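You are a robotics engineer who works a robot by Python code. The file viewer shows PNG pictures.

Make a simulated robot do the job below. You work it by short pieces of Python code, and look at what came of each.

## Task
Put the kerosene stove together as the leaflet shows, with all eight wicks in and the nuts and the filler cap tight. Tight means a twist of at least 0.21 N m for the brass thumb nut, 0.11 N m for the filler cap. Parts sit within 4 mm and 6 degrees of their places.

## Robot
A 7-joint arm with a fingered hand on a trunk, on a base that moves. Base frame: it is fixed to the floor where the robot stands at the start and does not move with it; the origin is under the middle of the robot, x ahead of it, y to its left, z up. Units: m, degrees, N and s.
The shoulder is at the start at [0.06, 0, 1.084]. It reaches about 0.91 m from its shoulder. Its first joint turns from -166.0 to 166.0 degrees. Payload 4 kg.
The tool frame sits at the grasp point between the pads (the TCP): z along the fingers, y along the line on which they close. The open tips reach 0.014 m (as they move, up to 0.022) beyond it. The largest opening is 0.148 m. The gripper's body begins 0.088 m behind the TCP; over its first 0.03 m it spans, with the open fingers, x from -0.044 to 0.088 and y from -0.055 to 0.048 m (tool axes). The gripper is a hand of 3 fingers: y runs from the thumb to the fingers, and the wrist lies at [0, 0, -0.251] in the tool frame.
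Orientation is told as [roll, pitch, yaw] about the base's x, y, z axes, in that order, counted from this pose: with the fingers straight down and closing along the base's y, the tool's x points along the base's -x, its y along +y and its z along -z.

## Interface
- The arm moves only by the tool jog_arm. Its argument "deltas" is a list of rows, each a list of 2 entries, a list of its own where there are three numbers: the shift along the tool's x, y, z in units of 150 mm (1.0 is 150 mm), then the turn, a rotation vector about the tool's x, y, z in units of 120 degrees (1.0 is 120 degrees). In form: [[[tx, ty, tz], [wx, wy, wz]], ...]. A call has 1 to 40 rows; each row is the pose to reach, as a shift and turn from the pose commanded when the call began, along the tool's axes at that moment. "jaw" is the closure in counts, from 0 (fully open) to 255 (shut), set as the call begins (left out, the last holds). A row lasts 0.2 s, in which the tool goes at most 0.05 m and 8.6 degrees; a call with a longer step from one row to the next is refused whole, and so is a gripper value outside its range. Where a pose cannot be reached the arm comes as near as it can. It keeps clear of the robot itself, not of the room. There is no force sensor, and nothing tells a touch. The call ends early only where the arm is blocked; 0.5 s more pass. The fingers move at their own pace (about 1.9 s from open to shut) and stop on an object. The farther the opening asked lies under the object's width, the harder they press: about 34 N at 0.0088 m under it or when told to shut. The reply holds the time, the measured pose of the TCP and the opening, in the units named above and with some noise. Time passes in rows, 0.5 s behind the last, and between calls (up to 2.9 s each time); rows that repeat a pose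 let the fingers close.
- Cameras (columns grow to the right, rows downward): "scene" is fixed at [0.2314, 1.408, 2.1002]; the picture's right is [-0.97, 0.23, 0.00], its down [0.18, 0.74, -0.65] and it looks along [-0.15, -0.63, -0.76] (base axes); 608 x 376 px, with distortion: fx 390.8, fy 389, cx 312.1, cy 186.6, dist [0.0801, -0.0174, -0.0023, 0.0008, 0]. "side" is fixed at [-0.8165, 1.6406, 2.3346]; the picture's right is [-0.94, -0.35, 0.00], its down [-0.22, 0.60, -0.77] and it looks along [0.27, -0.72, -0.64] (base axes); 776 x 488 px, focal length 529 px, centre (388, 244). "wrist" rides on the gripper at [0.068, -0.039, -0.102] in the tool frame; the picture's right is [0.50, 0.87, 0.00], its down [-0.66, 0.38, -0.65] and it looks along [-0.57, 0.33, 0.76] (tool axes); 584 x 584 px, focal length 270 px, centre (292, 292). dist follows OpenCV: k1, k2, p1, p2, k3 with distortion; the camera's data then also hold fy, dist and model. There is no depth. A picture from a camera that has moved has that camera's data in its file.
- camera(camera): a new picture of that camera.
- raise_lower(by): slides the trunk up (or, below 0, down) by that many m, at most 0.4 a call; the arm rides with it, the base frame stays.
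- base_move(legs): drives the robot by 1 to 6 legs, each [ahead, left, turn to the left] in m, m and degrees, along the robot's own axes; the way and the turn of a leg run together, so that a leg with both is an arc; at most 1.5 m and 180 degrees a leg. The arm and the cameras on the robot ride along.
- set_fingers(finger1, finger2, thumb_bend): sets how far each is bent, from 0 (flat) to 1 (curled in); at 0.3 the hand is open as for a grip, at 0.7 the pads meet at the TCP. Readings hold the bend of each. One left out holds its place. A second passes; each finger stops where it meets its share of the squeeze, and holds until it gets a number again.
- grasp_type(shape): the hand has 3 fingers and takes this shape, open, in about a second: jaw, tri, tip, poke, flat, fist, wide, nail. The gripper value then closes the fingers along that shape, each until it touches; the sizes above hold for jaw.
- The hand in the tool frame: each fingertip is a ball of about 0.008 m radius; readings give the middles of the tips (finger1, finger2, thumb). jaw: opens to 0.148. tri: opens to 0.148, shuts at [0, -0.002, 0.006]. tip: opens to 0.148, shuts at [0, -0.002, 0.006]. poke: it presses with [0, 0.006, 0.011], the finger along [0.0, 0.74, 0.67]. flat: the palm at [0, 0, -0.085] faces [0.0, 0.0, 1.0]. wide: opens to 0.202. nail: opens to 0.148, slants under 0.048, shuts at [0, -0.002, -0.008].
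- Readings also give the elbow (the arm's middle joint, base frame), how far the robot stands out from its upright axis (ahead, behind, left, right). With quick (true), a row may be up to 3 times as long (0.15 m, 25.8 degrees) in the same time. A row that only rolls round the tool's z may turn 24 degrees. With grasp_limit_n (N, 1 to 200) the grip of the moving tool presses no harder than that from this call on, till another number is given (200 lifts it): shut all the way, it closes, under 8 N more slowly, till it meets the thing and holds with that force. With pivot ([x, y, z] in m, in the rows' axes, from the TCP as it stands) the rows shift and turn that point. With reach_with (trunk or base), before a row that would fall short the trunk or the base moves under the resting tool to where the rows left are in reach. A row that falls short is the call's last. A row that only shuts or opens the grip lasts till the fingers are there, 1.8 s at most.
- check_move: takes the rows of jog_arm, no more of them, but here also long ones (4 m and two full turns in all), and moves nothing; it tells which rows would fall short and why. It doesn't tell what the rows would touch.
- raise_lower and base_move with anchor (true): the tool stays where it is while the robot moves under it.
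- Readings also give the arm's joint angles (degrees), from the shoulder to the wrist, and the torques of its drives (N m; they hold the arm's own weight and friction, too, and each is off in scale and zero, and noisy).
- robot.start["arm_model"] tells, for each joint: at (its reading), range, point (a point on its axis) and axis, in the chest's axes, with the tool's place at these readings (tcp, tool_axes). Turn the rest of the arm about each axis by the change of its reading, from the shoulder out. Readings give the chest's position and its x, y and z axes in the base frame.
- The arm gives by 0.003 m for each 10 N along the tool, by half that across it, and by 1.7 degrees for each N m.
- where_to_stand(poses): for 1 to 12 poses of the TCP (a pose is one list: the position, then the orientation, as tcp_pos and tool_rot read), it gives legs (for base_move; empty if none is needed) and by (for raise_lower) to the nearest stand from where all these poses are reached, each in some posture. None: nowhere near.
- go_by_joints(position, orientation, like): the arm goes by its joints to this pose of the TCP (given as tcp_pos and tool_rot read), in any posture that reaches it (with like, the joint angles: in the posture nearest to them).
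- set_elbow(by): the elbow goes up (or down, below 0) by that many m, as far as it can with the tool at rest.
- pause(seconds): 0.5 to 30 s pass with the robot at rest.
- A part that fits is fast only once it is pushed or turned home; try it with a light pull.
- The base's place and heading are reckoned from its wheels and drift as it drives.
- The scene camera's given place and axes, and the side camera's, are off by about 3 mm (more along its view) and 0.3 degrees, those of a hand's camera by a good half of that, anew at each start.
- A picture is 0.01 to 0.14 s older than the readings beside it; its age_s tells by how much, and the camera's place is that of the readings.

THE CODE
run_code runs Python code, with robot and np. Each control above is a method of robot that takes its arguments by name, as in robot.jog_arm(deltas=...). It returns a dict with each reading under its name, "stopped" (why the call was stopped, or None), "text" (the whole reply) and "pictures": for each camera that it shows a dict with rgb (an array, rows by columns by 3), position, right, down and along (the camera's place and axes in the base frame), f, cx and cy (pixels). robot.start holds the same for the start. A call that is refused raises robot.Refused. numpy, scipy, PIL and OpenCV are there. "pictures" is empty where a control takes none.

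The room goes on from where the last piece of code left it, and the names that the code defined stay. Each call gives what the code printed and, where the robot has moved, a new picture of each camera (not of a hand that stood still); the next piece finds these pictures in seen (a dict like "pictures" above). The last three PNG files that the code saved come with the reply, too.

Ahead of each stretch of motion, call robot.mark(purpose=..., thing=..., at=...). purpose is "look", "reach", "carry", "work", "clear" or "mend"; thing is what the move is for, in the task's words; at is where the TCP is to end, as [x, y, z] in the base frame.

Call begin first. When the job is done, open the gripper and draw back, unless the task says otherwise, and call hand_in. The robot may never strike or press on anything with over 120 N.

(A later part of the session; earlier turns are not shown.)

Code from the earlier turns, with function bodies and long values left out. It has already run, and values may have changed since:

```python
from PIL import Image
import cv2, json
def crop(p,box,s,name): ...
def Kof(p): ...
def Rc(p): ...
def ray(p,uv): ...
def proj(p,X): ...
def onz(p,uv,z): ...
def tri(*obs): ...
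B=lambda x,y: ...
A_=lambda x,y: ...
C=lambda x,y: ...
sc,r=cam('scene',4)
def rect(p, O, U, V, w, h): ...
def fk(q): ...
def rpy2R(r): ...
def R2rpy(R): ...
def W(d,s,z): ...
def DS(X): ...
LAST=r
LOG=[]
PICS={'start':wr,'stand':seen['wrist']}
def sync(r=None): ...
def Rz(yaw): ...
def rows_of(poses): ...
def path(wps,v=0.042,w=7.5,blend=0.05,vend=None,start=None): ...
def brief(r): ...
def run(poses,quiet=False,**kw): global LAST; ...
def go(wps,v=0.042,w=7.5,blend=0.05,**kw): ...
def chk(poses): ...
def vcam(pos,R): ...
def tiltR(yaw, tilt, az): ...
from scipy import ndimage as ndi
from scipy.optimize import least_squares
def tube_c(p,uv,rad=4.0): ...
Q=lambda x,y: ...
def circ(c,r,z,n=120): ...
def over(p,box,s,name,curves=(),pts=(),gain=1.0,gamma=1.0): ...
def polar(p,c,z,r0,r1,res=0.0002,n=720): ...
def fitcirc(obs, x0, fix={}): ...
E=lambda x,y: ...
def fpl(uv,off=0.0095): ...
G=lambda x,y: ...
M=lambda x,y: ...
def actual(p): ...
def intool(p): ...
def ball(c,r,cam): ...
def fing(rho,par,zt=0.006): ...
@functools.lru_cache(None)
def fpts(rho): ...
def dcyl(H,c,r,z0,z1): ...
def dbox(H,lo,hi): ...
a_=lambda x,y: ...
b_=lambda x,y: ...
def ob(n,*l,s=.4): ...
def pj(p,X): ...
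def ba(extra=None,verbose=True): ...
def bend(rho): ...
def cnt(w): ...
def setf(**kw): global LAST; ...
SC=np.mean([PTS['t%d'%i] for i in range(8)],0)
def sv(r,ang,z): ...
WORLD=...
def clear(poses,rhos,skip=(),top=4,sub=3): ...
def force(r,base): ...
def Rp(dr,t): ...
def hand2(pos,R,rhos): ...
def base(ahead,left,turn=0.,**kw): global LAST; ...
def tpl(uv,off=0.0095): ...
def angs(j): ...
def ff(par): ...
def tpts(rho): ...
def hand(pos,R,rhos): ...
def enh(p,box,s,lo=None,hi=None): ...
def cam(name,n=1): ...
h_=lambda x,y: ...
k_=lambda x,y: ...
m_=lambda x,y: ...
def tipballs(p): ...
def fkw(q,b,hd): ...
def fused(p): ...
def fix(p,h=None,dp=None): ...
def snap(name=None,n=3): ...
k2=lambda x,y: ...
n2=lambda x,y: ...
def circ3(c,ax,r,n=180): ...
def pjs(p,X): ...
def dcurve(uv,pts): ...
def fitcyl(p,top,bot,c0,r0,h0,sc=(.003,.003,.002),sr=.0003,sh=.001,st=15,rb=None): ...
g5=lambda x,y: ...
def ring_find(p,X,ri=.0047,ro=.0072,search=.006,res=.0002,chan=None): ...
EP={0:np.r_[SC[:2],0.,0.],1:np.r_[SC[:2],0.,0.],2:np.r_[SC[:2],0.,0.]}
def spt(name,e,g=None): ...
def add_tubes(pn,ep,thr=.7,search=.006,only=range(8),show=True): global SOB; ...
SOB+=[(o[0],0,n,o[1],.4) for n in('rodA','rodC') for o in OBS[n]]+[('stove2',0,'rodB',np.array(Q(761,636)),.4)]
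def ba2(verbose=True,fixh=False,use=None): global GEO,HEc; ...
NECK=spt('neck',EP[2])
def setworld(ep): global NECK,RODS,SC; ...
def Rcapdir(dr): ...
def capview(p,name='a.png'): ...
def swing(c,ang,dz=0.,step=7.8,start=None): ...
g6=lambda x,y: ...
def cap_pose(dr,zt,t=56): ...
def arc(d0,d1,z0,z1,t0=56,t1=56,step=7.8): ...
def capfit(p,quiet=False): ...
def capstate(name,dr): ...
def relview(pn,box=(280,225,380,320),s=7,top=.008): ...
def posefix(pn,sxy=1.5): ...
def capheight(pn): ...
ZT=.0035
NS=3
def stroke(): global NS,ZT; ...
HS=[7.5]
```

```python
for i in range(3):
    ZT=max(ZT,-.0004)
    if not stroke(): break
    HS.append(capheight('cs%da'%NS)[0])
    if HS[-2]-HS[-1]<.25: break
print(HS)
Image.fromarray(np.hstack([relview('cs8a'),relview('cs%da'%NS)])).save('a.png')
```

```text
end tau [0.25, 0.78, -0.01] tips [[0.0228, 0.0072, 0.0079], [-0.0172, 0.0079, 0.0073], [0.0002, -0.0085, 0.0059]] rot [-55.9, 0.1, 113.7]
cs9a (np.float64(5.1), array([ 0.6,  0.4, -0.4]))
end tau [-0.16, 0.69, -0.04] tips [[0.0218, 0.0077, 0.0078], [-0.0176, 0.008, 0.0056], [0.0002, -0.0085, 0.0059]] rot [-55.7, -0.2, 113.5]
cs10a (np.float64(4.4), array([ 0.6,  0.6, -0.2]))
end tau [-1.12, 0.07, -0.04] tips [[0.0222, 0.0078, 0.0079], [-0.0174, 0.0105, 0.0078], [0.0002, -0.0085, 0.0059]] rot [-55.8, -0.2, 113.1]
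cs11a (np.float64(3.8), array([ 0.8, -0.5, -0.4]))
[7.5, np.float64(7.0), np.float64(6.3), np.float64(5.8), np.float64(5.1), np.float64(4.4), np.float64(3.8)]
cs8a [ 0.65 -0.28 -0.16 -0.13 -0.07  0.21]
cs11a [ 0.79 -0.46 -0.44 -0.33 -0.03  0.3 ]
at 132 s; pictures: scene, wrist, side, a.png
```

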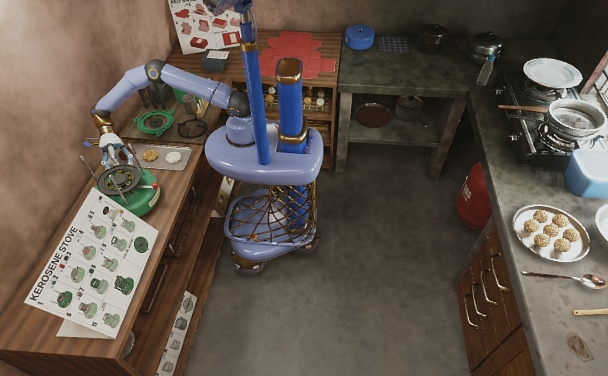

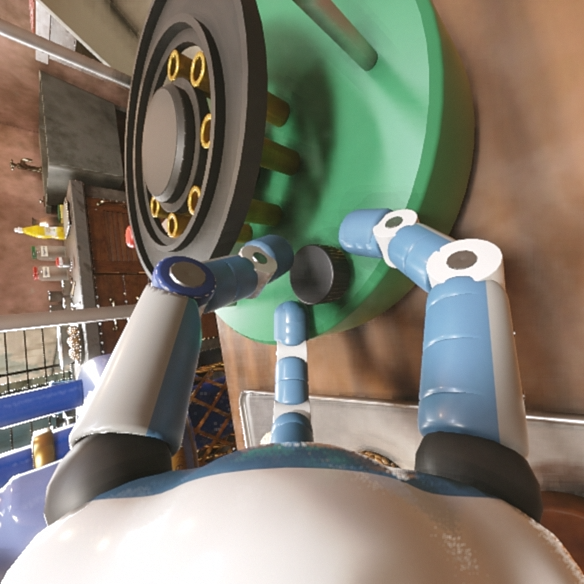

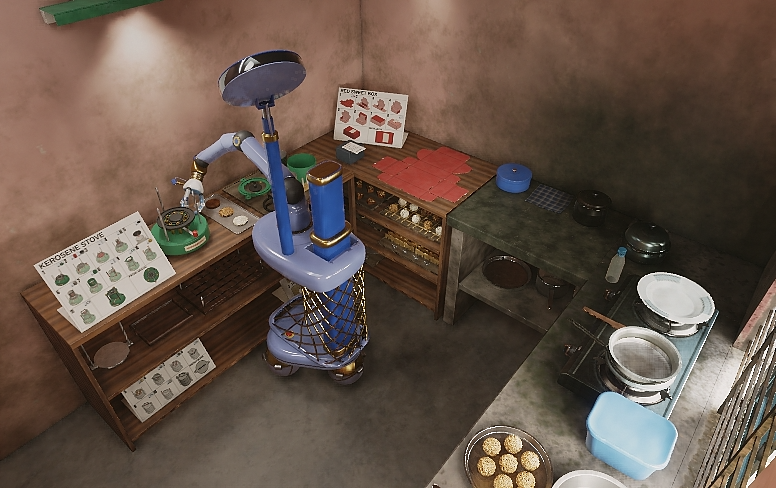

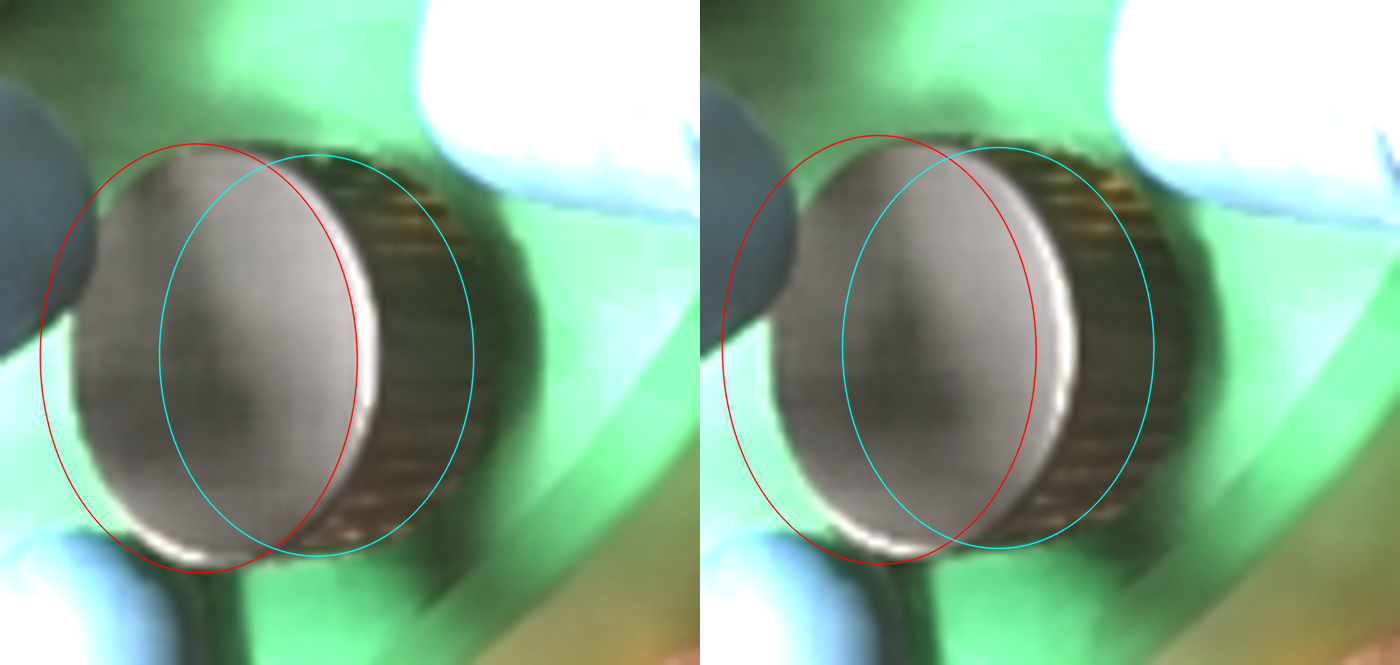

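```python
print(LAST['elbow'],DS(LAST['elbow']),LAST['trunk travel left (down, up)'],LAST['joint angles'])
ZT=-.0009
robot.set_fingers(finger1=.65,finger2=.65)
r=run(arc(-62,-138,ZT+.0003,ZT-.0003)); print(r['fingertips'],DS(r['elbow']))
b=capstate('cs11c',-138)
a=over(enh(fix(PICS['cs9c']),(260,200,400,360),7,lo=5,hi=130),(280,225,380,320),7,None)
Image.fromarray(np.hstack([a,b])).save('a.png')
```

```text
[0.5021, -0.1031, 1.1833] [0.5085 0.0642 1.1833] [-0.51, 0.08] [9.3, 65.3, 25.4, 67.0, 28.5, 76.4, 55.1]
t 136.7 stopped None tcp [0.7512, 0.0922, 0.8762] ds [0.6814 0.3294 0.8762] rot [-55.8, 0.1, 113.4] w 0.0123 bend [0.61, 0.63, 0.7]
   q [14.5, 42.3, 32.6, 128.9, 159.3, 34.2, -18.5] tau [1.48, -15.36, 1.96, -4.06, 0.27, 1.34, -0.06] err_mm [-1.7  2.8 -0.5] trunk [-0.51, 0.08]
[[0.023, 0.0058, 0.0072], [-0.0169, 0.0123, 0.0077], [0.0002, -0.0085, 0.0059]] [0.4392 0.0591 1.3065]
cs11c [(0, 0.26, [1.1, -0.8]), (1, 0.11, [3.0, 5.5]), (2, 0.03, [6.6, -1.4]), (3, 0.16, [-4.2, -7.0]), (4, 0.17, [-4.8, -4.1]), (5, 0.29, [2.0, -4.1]), (6, 0.17, [-5.4, -0.6]), (7, 0.7, [1.1, -0.1])]
tips [[0.023, 0.0058, 0.0072], [-0.0169, 0.0123, 0.0077], [0.0002, -0.0085, 0.0059]]
at 137 s; pictures: scene, wrist, side, a.png
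```

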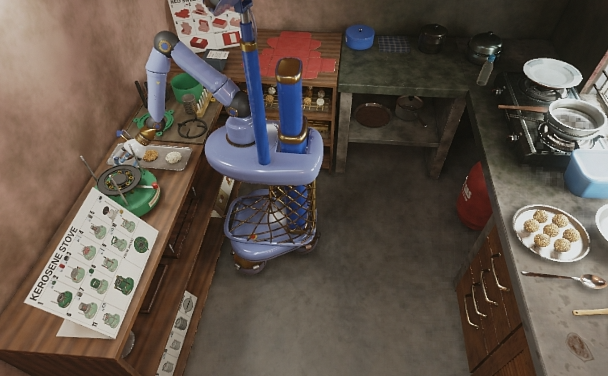

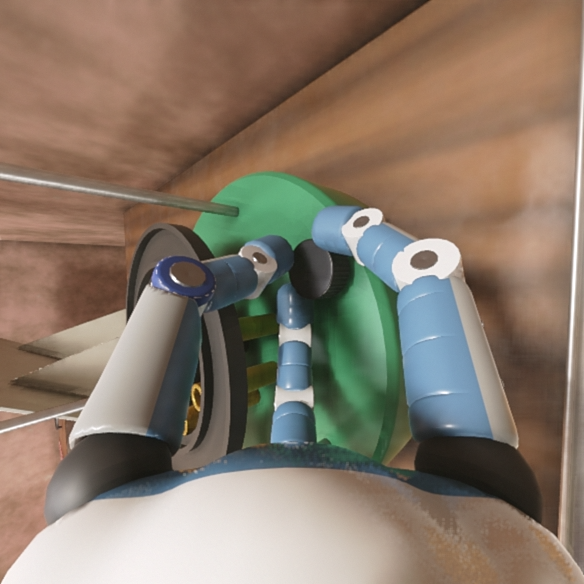

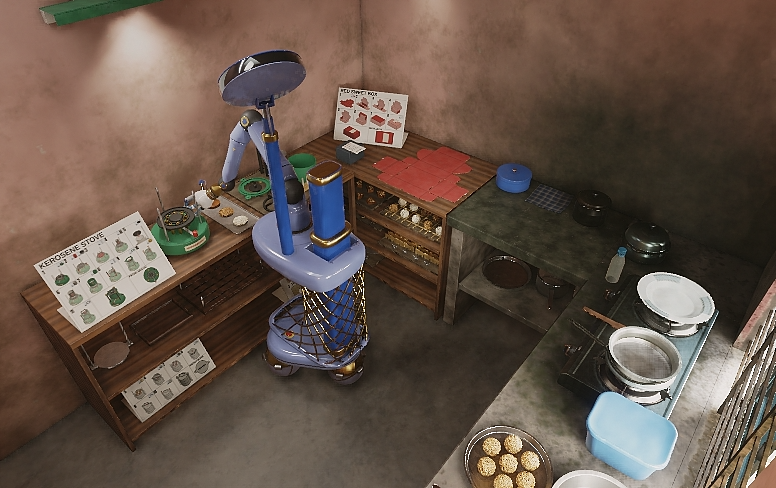

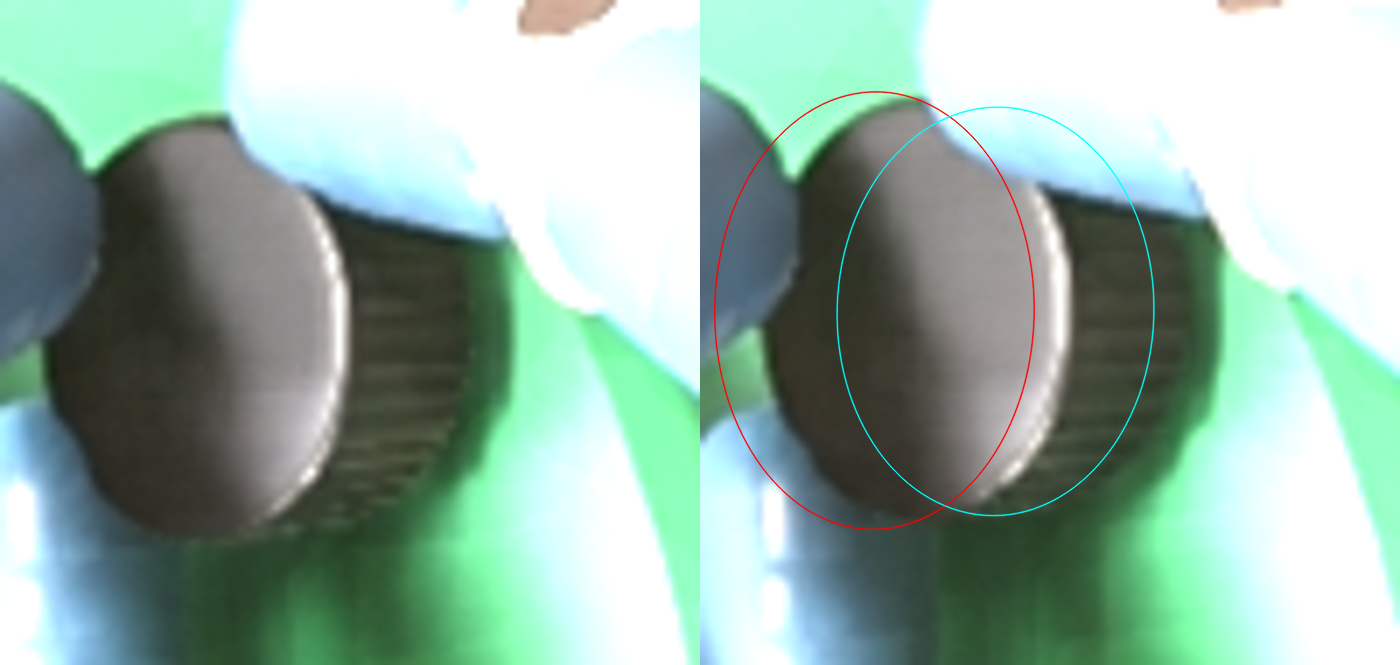

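```python
def taus(n=4):
    global LAST
    a=[]
    for i in range(n): LAST=robot.pause(seconds=.5); a.append(LAST['joint torques'])
    a=np.array(a); print('tau',a.mean(0).round(3),'sd',a.std(0).round(3)); return a.mean(0)
tg=taus()
setf(finger1=.568,finger2=.568); tf=taus(3)
def wrench(d,pt):
    q=np.array(LAST['joint angles']); t,R,pts,ax=fk(q); Rb=np.array(LAST['chest axes']).T; pl=Rb.T@(pt-np.array(LAST['chest position']))
    J=np.c_[np.cross(ax,pl-pts),ax[:,2]]; w=1/np.array([.5,.6,.5,.3,.1,.1,.02]); x=np.linalg.lstsq(J*w[:,None],d*w,rcond=None)[0]; return (Rb@x[:3]).round(1),round(-x[3],3)
print(tg-tf,wrench(tg-tf,NECK))
```

```text
tau [  2.02  -14.83    1.732  -4.05    0.36    1.162  -0.03 ] sd [0.085 0.106 0.071 0.089 0.025 0.018 0.007]
None bend [0.56, 0.56, 0.7] tips [[0.0288, 0.0161, 0.0055], [-0.0293, 0.0175, 0.0056], [0.0002, -0.0085, 0.0059]] w 0.0229
tau [  0.017 -13.617   3.147  -2.8    -0.147   0.773  -0.027] sd [0.021 0.116 0.021 0.037 0.012 0.012 0.012]
[ 2.0033 -1.2133 -1.4142 -1.25    0.5067  0.3892 -0.0033] (array([ 0.5, -3.5,  1.2]), np.float64(0.076))
at 141 s; pictures: scene, wrist, side
```

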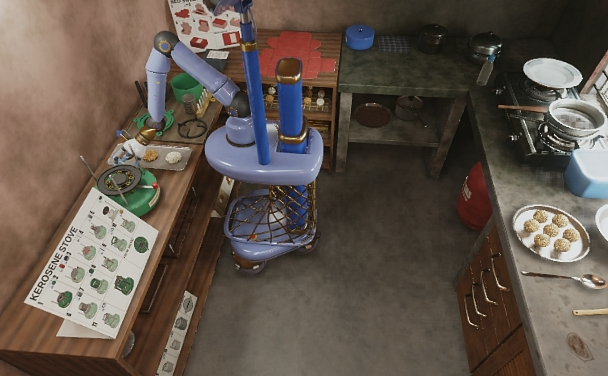

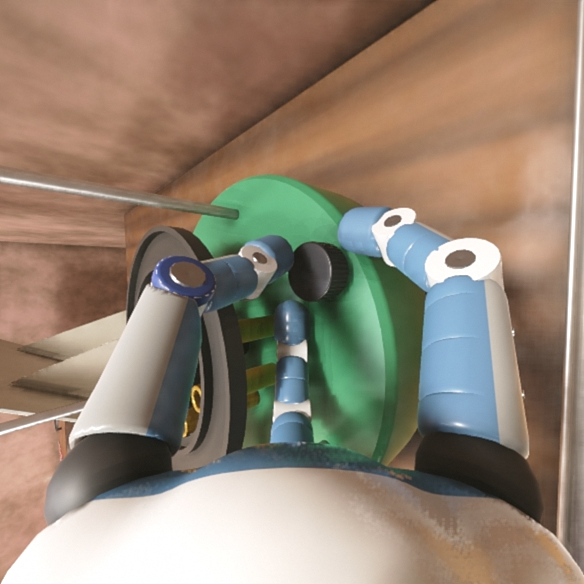

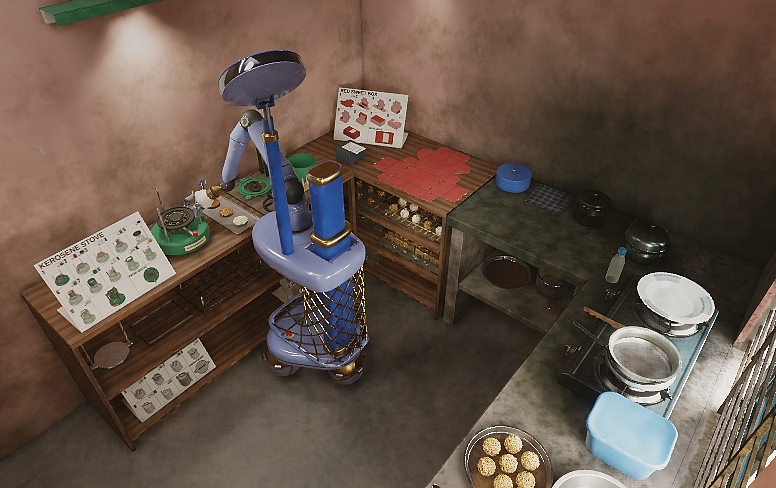

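```python
NS=12; ZT=-.0013
r=run(arc(-138,-62,ZT,ZT),grasp_limit_n=50); pn='cs%da'%NS; snap(pn,6); add_tubes(pn,2,thr=.55); print(pn,capheight(pn))
Image.fromarray(np.hstack([relview('cs11a',top=.003),relview('cs%da'%NS,top=.003)])).save('a.png')
```

```text
t 144.1 stopped None tcp [0.7506, 0.0913, 0.8761] ds [0.6811 0.3283 0.8761] rot [-55.8, -0.1, -170.7] w 0.023 bend [0.56, 0.56, 0.7]
   q [9.0, 65.3, 24.8, 67.0, 29.0, 76.3, 54.9] tau [-0.4, -19.56, 3.32, -4.84, 0.71, 0.5, -0.05] err_mm [-0.7  1.1 -0.5] trunk [-0.51, 0.08]
cs12a [(0, 0.58, [1.8, -1.0]), (1, 0.25, [0.1, 5.9]), (2, 0.15, [8.0, -3.3]), (3, 0.66, [1.2, -1.9]), (4, 0.72, [1.4, -2.0]), (5, 0.7, [0.6, -1.0]), (6, 0.74, [1.2, -0.9]), (7, 0.62, [2.7, -1.3])]
cs12a (np.float64(3.8), array([ 0.3, -0.1,  0.8]))
cs11a [ 0.79 -0.46 -0.44 -0.33 -0.03  0.3 ]
cs12a [ 0.28 -0.1   0.78  0.22  0.04  0.12]
at 144 s; pictures: scene, wrist, side, a.png
```

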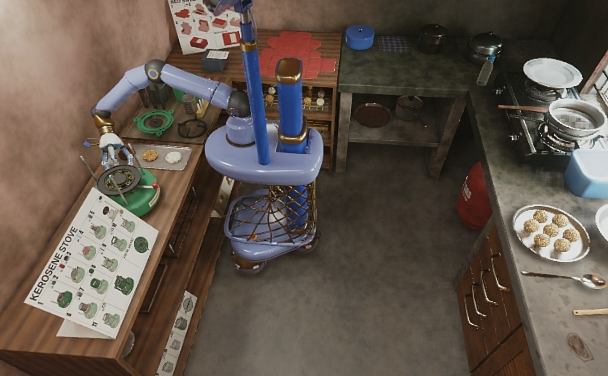

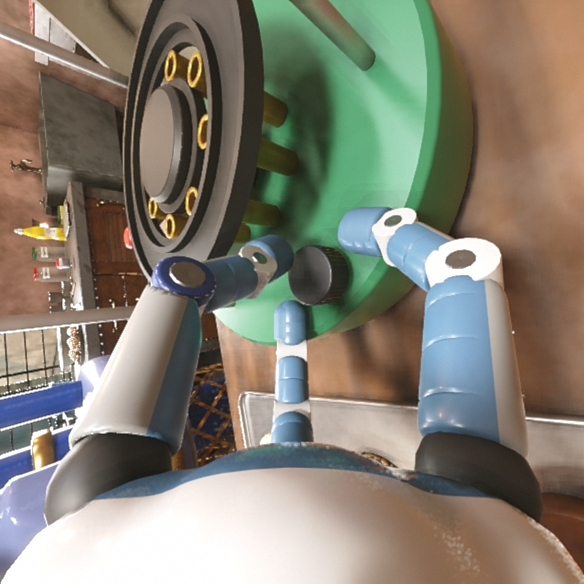

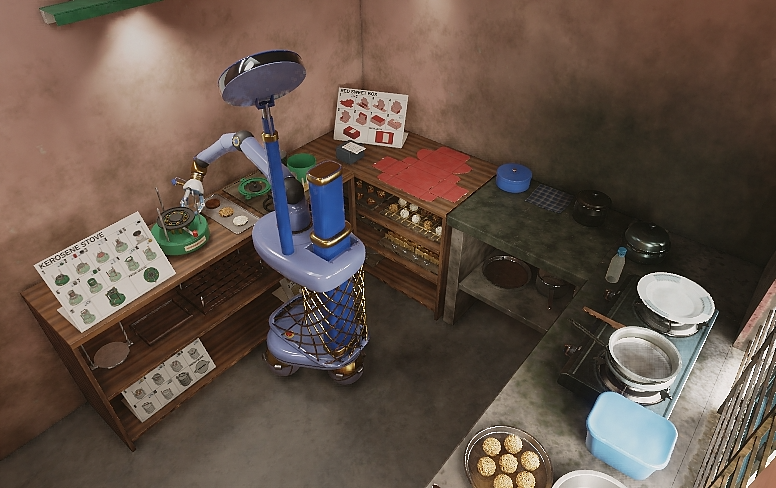

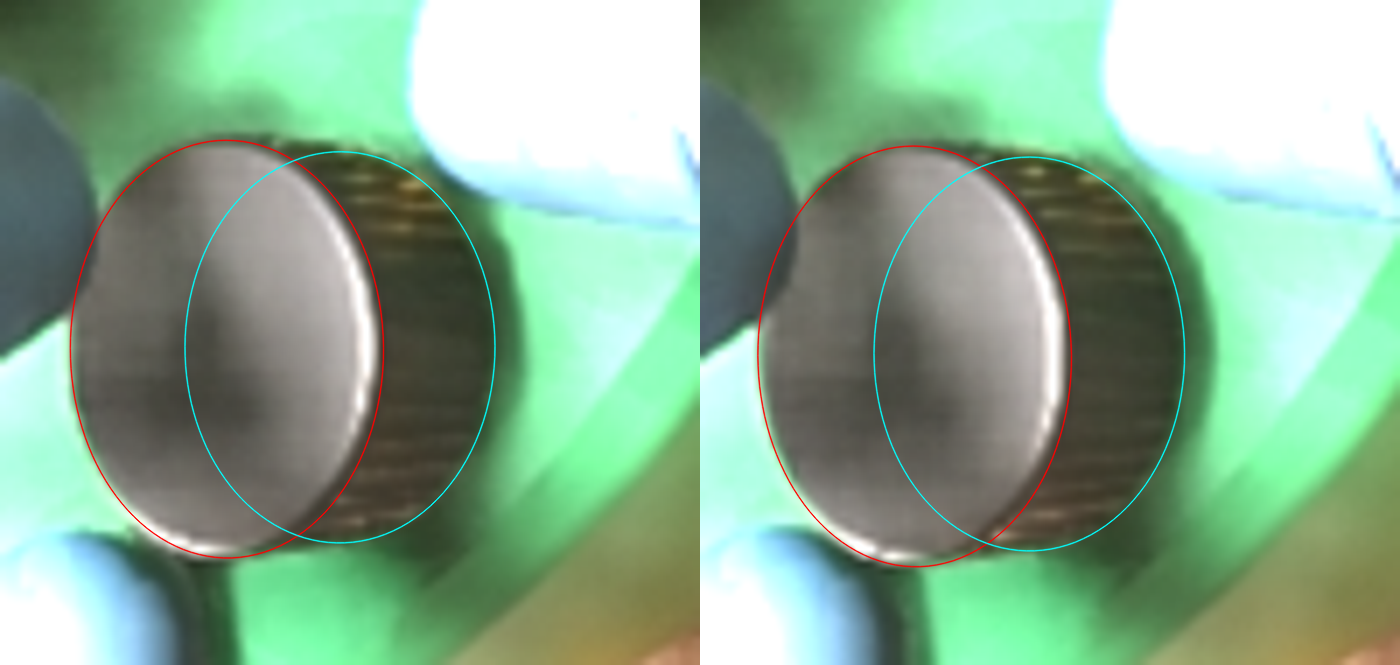

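```python
setf(finger1=.70,finger2=.70)
tb=taus(2)
r=run(arc(-62,-88,ZT,ZT,step=5)); print(r['fingertips'])
tg=taus(3)
a=capstate('cs12c',-88); Image.fromarray(a).save('a.png')
```

```text
None bend [0.6, 0.61, 0.7] tips [[0.0198, 0.0087, 0.012], [-0.0202, 0.0096, 0.0105], [0.0002, -0.0085, 0.0059]] w 0.0119
tau [ -2.59  -19.925   5.37   -3.535   1.445   1.09   -0.02 ] sd [0.05  0.185 0.03  0.025 0.015 0.    0.   ]
t 147.9 stopped None tcp [0.7515, 0.0926, 0.8768] ds [0.6816 0.3298 0.8768] rot [-56.2, -0.2, 163.3] w 0.0102 bend [0.61, 0.63, 0.7]
   q [19.5, 55.3, 30.4, 95.0, 45.5, 47.2, 52.0] tau [2.09, -19.0, 3.77, -4.62, 0.69, 0.48, -0.03] err_mm [-0.4  2.4  0.2] trunk [-0.51, 0.08]
[[0.0202, 0.0075, 0.012], [-0.0174, 0.0083, 0.0102], [0.0002, -0.0085, 0.0059]]
tau [  1.79  -18.653   3.467  -4.82    0.657   0.463   0.027] sd [0.054 0.078 0.127 0.07  0.009 0.005 0.009]
cs12c [(0, 0.31, [-1.7, 2.8]), (1, 0.28, [-3.5, 5.8]), (2, 0.14, [3.9, 9.0]), (3, 0.52, [-0.5, 3.0]), (4, 0.69, [-0.2, 1.5]), (5, 0.63, [-0.9, 2.0]), (6, 0.29, [-0.9, 2.3]), (7, 0.26, [6.6, -5.2])]
tips [[0.0202, 0.0075, 0.012], [-0.0174, 0.0083, 0.0102], [0.0002, -0.0085, 0.0059]]
at 149 s; pictures: scene, wrist, side, a.png
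```

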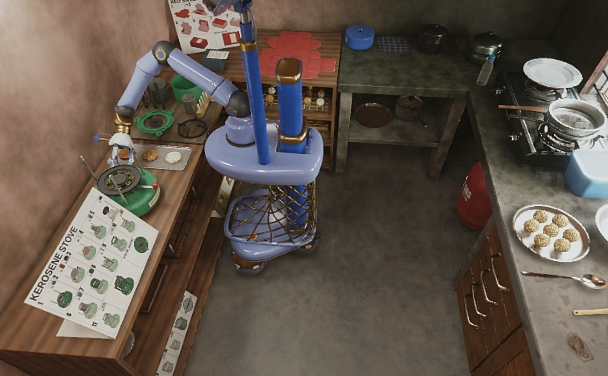

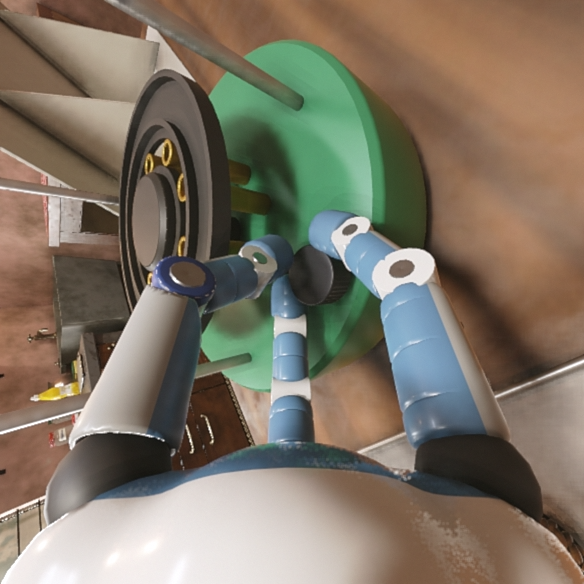

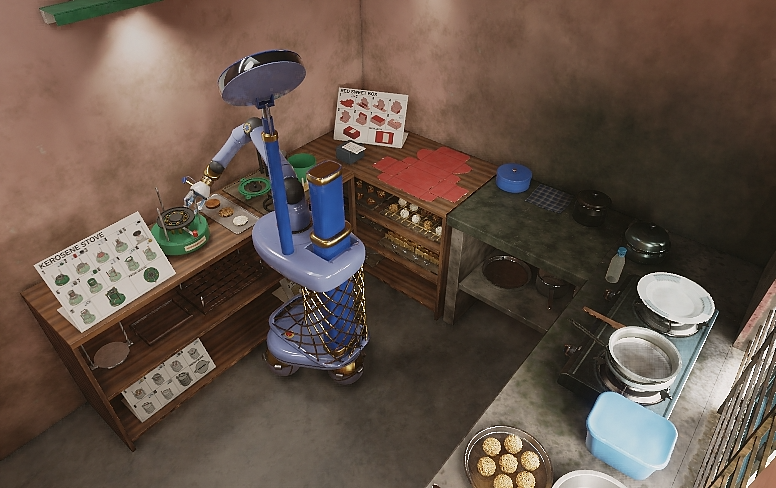

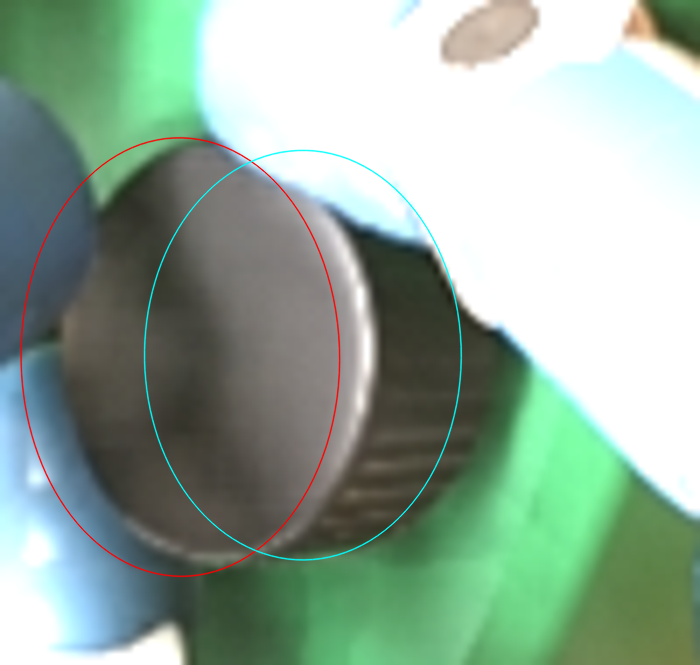

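```python
r=run(arc(-88,-113,ZT,ZT,step=5)); print(r['fingertips'])
tg=taus(4)
a=capstate('cs12d',-113); Image.fromarray(a).save('a.png')
# gravity model from free-air readings
def parse(t):
    d={}
    for l in t.split('\n'):
        if ': ' in l:
            k,v=l.split(': ',1)
            try: d[k]=json.loads(v)
            except: pass
    return d
FREE=[(np.array(PICS[k]['q']),np.array(PICS[k]['tau'])) for k in PICS if 'tau' in PICS[k] and (k.endswith('a') and k.startswith('cs') or k in('cap2','cap5','neck1','neck2','neck3'))]
for q_,t_ in FREE: print(q_,t_)
```

```text
t 150.8 stopped None tcp [0.7529, 0.0928, 0.8766] ds [0.6828 0.3305 0.8766] rot [-56.0, -0.3, 138.7] w 0.0078 bend [0.62, 0.63, 0.7]
   q [35.0, 56.8, 50.1, 115.1, 77.1, 14.1, 29.6] tau [2.47, -15.14, 4.77, -2.53, 0.19, 0.41, 0.01] err_mm [ 0.4  2.9 -0. ] trunk [-0.51, 0.08]
[[0.018, 0.0061, 0.0107], [-0.0162, 0.0069, 0.0093], [0.0002, -0.0085, 0.0059]]
tau [  2.278 -15.467   4.525  -2.658   0.12    0.402   0.005] sd [0.103 0.275 0.043 0.088 0.022 0.011 0.011]
cs12d [(0, 0.03, [1.0, -4.1]), (1, 0.17, [-0.7, -4.1]), (2, 0.22, [4.4, 2.7]), (3, 0.36, [1.3, -2.9]), (4, 0.61, [0.2, -1.6]), (5, 0.65, [-0.4, -1.1]), (6, 0.21, [0.5, 4.1]), (7, 0.08, [4.3, 1.7])]
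tips [[0.018, 0.0061, 0.0107], [-0.0162, 0.0069, 0.0093], [0.0002, -0.0085, 0.0059]]
[ 27.   65.9 -23.1  67.5  71.9  68.7  55.7] [ -0.35 -21.43  -1.61  -4.93   0.62   0.27  -0.05]
[ 26.5  59.3 -25.6  69.6  69.6  72.8  58.8] [  0.52 -20.04  -1.52  -5.6    0.57   0.37   0.04]
[ -9.3  33.8 -14.2 107.5  65.4  56.4  50.4] [  0.07 -15.08  -0.6   -4.77   0.5    0.32  -0.01]
[-12.   54.5  -8.4  75.6  49.7  77.2  49. ] [ -0.03 -19.36  -0.08  -5.31   0.57   0.42  -0.01]
[-11.9  55.4  -8.2  75.4  49.8  76.6  48.5] [ -0.18 -18.81   0.18  -5.15   0.59   0.45  -0.01]
[-6.3 63.2 -3.8 67.1 52.4 85.3 43.2] [  0.45 -20.47   0.58  -4.9    0.67   0.48  -0.08]
[-4.9 63.3 -1.4 67.1 50.9 84.5 43.9] [  0.19 -20.16   1.09  -5.35   0.75   0.62  -0.06]
[-3.1 63.2  1.9 67.2 48.1 83.2 45.3] [ -0.32 -20.12   0.96  -4.91   0.66   0.58   0.02]
[-1.5 63.1  4.9 67.3 45.8 82.  46.1] [  0.21 -20.37   1.69  -4.73   0.73   0.45  -0.05]
[ 0.3 63.4  8.1 67.3 43.2 80.8 47.2] [  0.72 -19.9    1.92  -5.46   0.73   0.59   0.02]
[ 2.8 63.8 12.6 67.6 39.8 79.2 48.5] [ -0.88 -19.81   2.17  -5.13   0.62   0.56  -0.01]
[ 5.3 64.7 17.7 67.1 35.1 77.7 51.2] [ -0.25 -19.96   2.56  -4.93   0.62   0.51   0.01]
[ 8.4 65.9 23.5 66.8 30.1 76.4 53.4] [  0.1  -19.67   3.47  -4.62   0.75   0.47   0.  ]
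[ 28.7 100.6  96.4  67.1 133.2 -83.1 -83.3] [ -0.36 -18.24   7.42   1.35   0.95   0.06  -0.04]
[ 9.3 65.3 25.4 67.  28.5 76.4 55.1] [ -0.12 -19.54   3.77  -4.45   0.79   0.4   -0.05]
[ 9.  65.3 24.8 67.  29.  76.3 54.9] [ -0.4  -19.56   3.32  -4.84   0.71   0.5   -0.05]
at 153 s; pictures: scene, wrist, side, a.png
```

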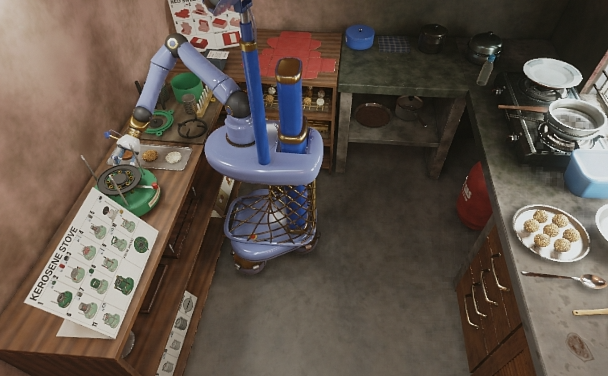

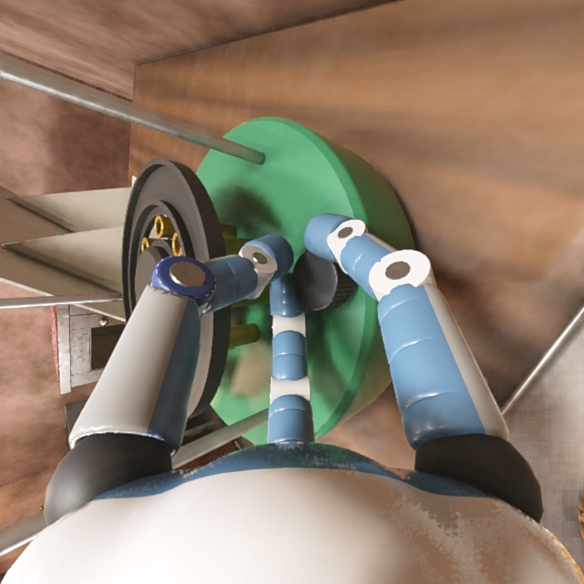

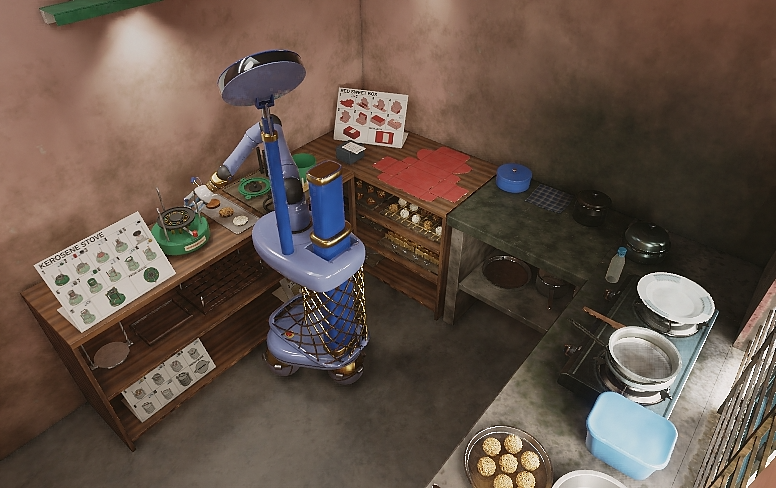

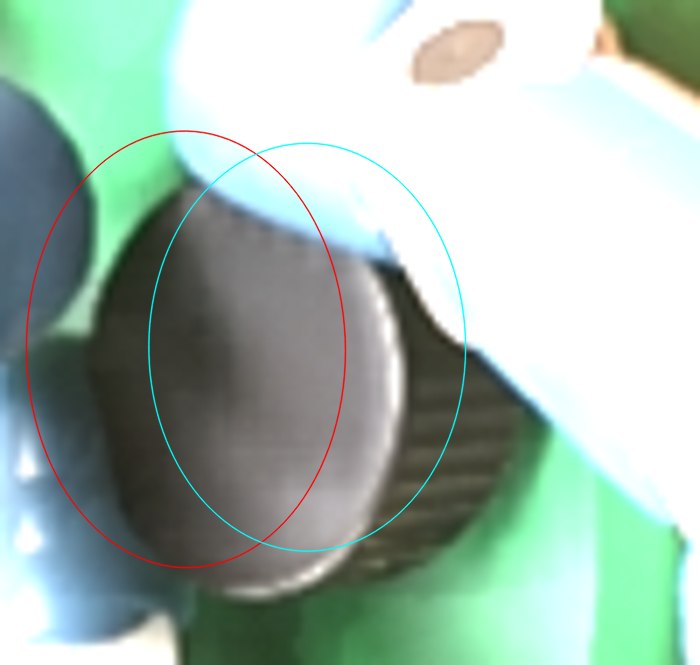

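```python
setf(finger1=.56,finger2=.56); tf=taus(4)
print(tg-tf,wrench(tg-tf,NECK))
for t in LOG[-12:]:
    d=parse(t); print(d['clock'],d['joint angles'],DS(d['elbow']),d['trunk travel left (down, up)'])
s2,_=cam('scene',3); d2,_=cam('side',3)
Image.fromarray(np.hstack([over(sc,(100,60,230,180),5.5,None),over(s2,(100,60,230,180),5.5,None)])).save('a.png')
p=snap('cs12e',6); _=over(enh(p,(260,200,400,360),7,lo=5,hi=150),(270,210,400,330),8,'b.png',[circ(NECK,.0148,NECK[2]+.003),circ(NECK,.0148,NECK[2]-.010)]+tipballs(p))
```

```text
None bend [0.56, 0.56, 0.7] tips [[0.0293, 0.0171, 0.0056], [-0.0288, 0.017, 0.0071], [0.0002, -0.0085, 0.0059]] w 0.0231
tau [ -0.035 -14.55    5.708  -2.508   0.11    0.692  -0.035] sd [0.059 0.055 0.123 0.123 0.012 0.008 0.005]
[ 2.3125 -0.9175 -1.1825 -0.15    0.01   -0.29    0.04  ] (array([-4.2, -4.5,  3. ]), np.float64(0.067))
105.6 [4.1, 40.4, 20.4, 128.4, 152.4, 38.3, -6.4] [0.432  0.1006 1.3168] [-0.519, 0.071]
109.3 [5.3, 64.7, 17.7, 67.1, 35.1, 77.7, 51.2] [0.5121 0.0834 1.1973] [-0.519, 0.071]
113.2 [8.7, 41.9, 25.8, 128.5, 155.5, 36.9, -12.5] [0.4375 0.0827 1.3123] [-0.519, 0.071]
116.8 [8.4, 65.9, 23.5, 66.8, 30.1, 76.4, 53.4] [0.5131 0.0714 1.1908] [-0.519, 0.071]
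120.8 [14.0, 44.0, 31.9, 128.3, 158.9, 34.9, -18.9] [0.444  0.0607 1.3061] [-0.519, 0.071]
124.7 [28.7, 100.6, 96.4, 67.1, 133.2, -83.1, -83.3] [ 0.4983 -0.0243  1.0175] [-0.519, 0.071]
128.7 [48.6, 95.1, 82.7, 129.0, 37.2, -48.1, 57.5] [ 0.4399 -0.1225  1.0333] [-0.51, 0.08]
132.4 [9.3, 65.3, 25.4, 67.0, 28.5, 76.4, 55.1] [0.5085 0.0642 1.1833] [-0.51, 0.08]
136.7 [14.5, 42.3, 32.6, 128.9, 159.3, 34.2, -18.5] [0.4392 0.0591 1.3065] [-0.51, 0.08]
144.1 [9.0, 65.3, 24.8, 67.0, 29.0, 76.3, 54.9] [0.5117 0.0692 1.1858] [-0.51, 0.08]
147.9 [19.5, 55.3, 30.4, 95.0, 45.5, 47.2, 52.0] [0.477  0.0213 1.2424] [-0.51, 0.08]
150.8 [35.0, 56.8, 50.1, 115.1, 77.1, 14.1, 29.6] [ 0.4514 -0.044   1.2422] [-0.51, 0.08]
at 156 s; pictures: scene, wrist, side, a.png, b.png
```

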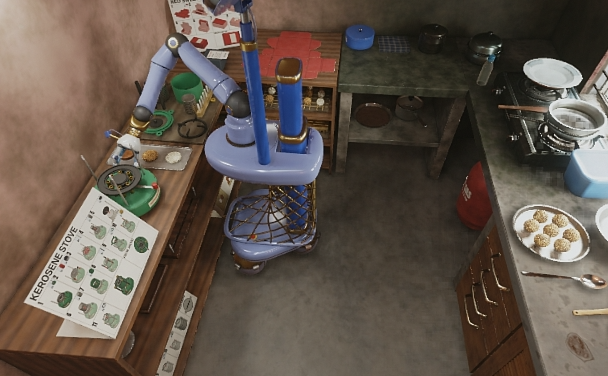

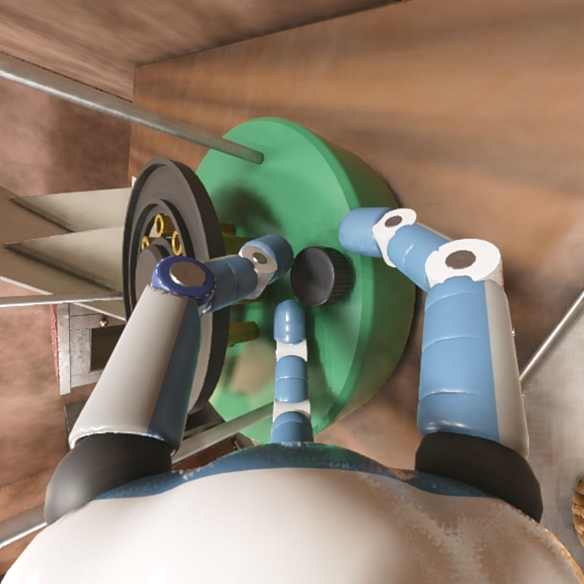

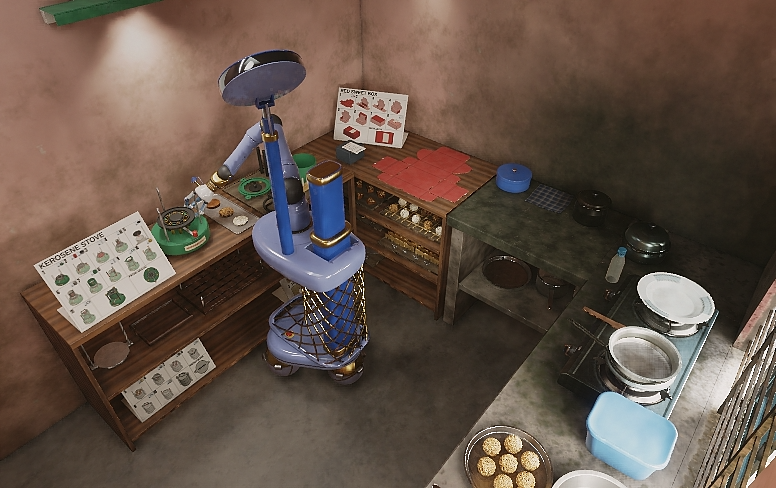

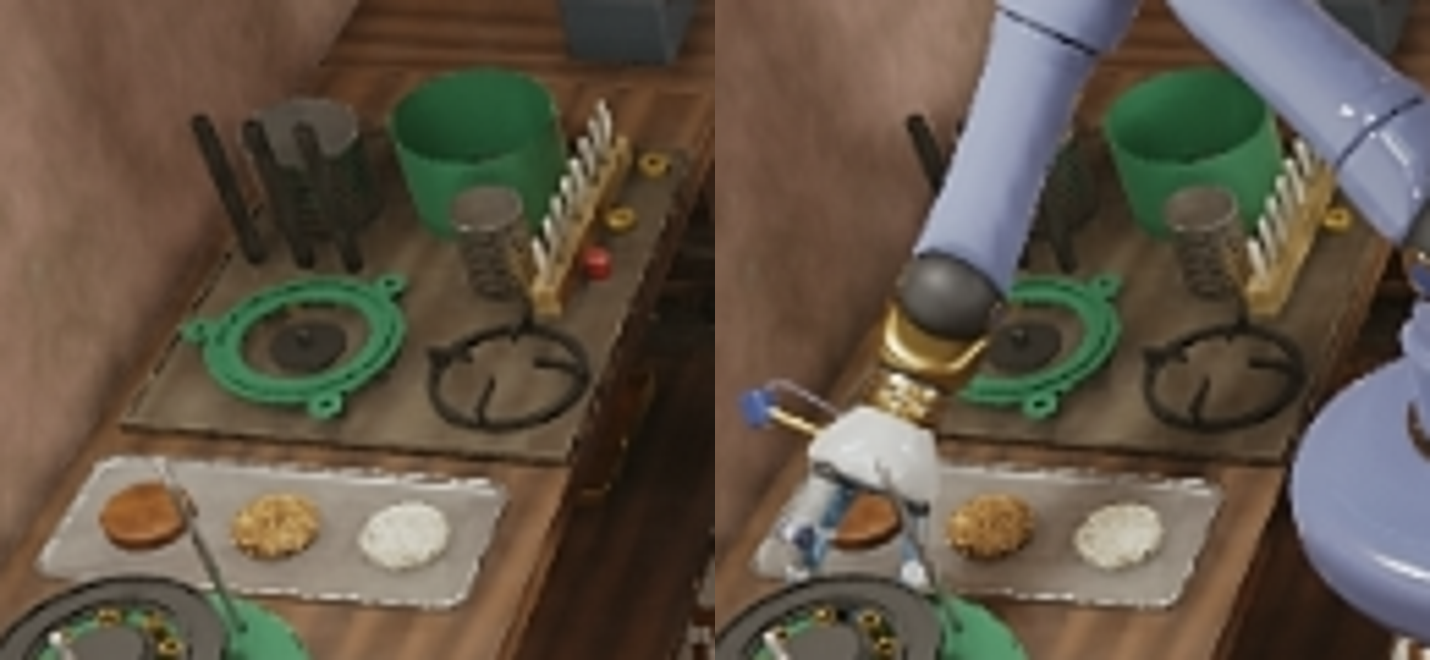

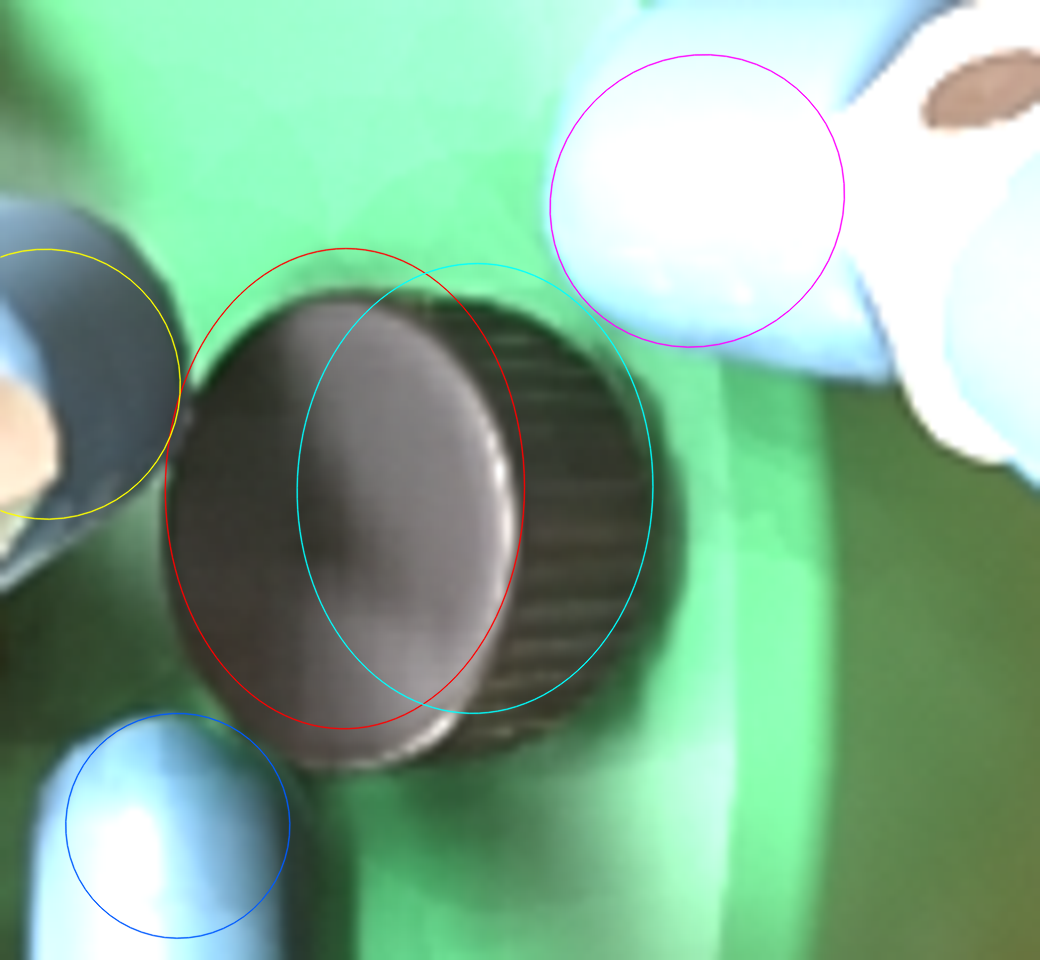

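```python
g8=lambda x,y:(270+x/8,210+y/8)
x,e=fitcirc([(p,[g8(*a) for a in[(345,292),(230,350),(165,490),(200,670),(350,772),(470,700),(517,540),(470,380)]])],[*NECK[:2],.0148,NECK[2]+.003],{3:NECK[2]+.003}); print(DS(np.r_[x[:2],x[3]]-NECK),x[2],e)
EP[3]=EP[2].copy(); EP[3][:2]+=x[:2]-NECK[:2]; setworld(3); WORLD['plate']=(SC,.083,.900,.909)
ps_=arc(-113,-72,-.002,-.0038,56,51); clear(ps_,[.033,.033,.008])
r=run(ps_); print(DS(r['elbow']))
p=snap('cs13a',6); add_tubes('cs13a',3,thr=.55)
_=over(enh(p,(260,200,400,360),7,lo=5,hi=150),(270,210,400,330),8,'b.png',[circ(NECK,.0148,NECK[2]+.003),circ(NECK,.0148,NECK[2]-.010)]+tipballs(p))
```

```text
[-0.0027 -0.0008  0.003 ] 0.014664303377887874 [ 0.3 -0.1  0.1 -0.2  0.1  0.1 -0.1 -0.3]
clear [('tank', np.float64(0.0008)), ('plate', np.float64(0.0054)), ('rodC', np.float64(0.0354)), ('wall', np.float64(0.0454))]
t 157.8 stopped None tcp [0.7481, 0.0933, 0.8743] ds [0.6781 0.3294 0.8743] rot [-50.8, 0.0, 179.1] w 0.0233 bend [0.56, 0.56, 0.7]
   q [11.1, 57.4, 24.5, 81.2, 33.0, 61.8, 56.5] tau [-0.12, -18.4, 3.24, -3.92, 0.56, 0.13, 0.0] err_mm [-0.7  1.7  0.4] trunk [-0.51, 0.08]
[0.4928 0.0582 1.2277]
cs13a [(0, 0.62, [2.7, 0.1]), (1, 0.19, [3.3, 8.6]), (2, 0.11, [-7.5, -0.9]), (3, 0.72, [3.4, -1.3]), (4, 0.73, [3.2, -1.8]), (5, 0.78, [2.3, -1.4]), (6, 0.77, [2.1, -1.0]), (7, 0.57, [2.4, 0.1])]
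at 158 s; pictures: scene, wrist, side, b.png
```

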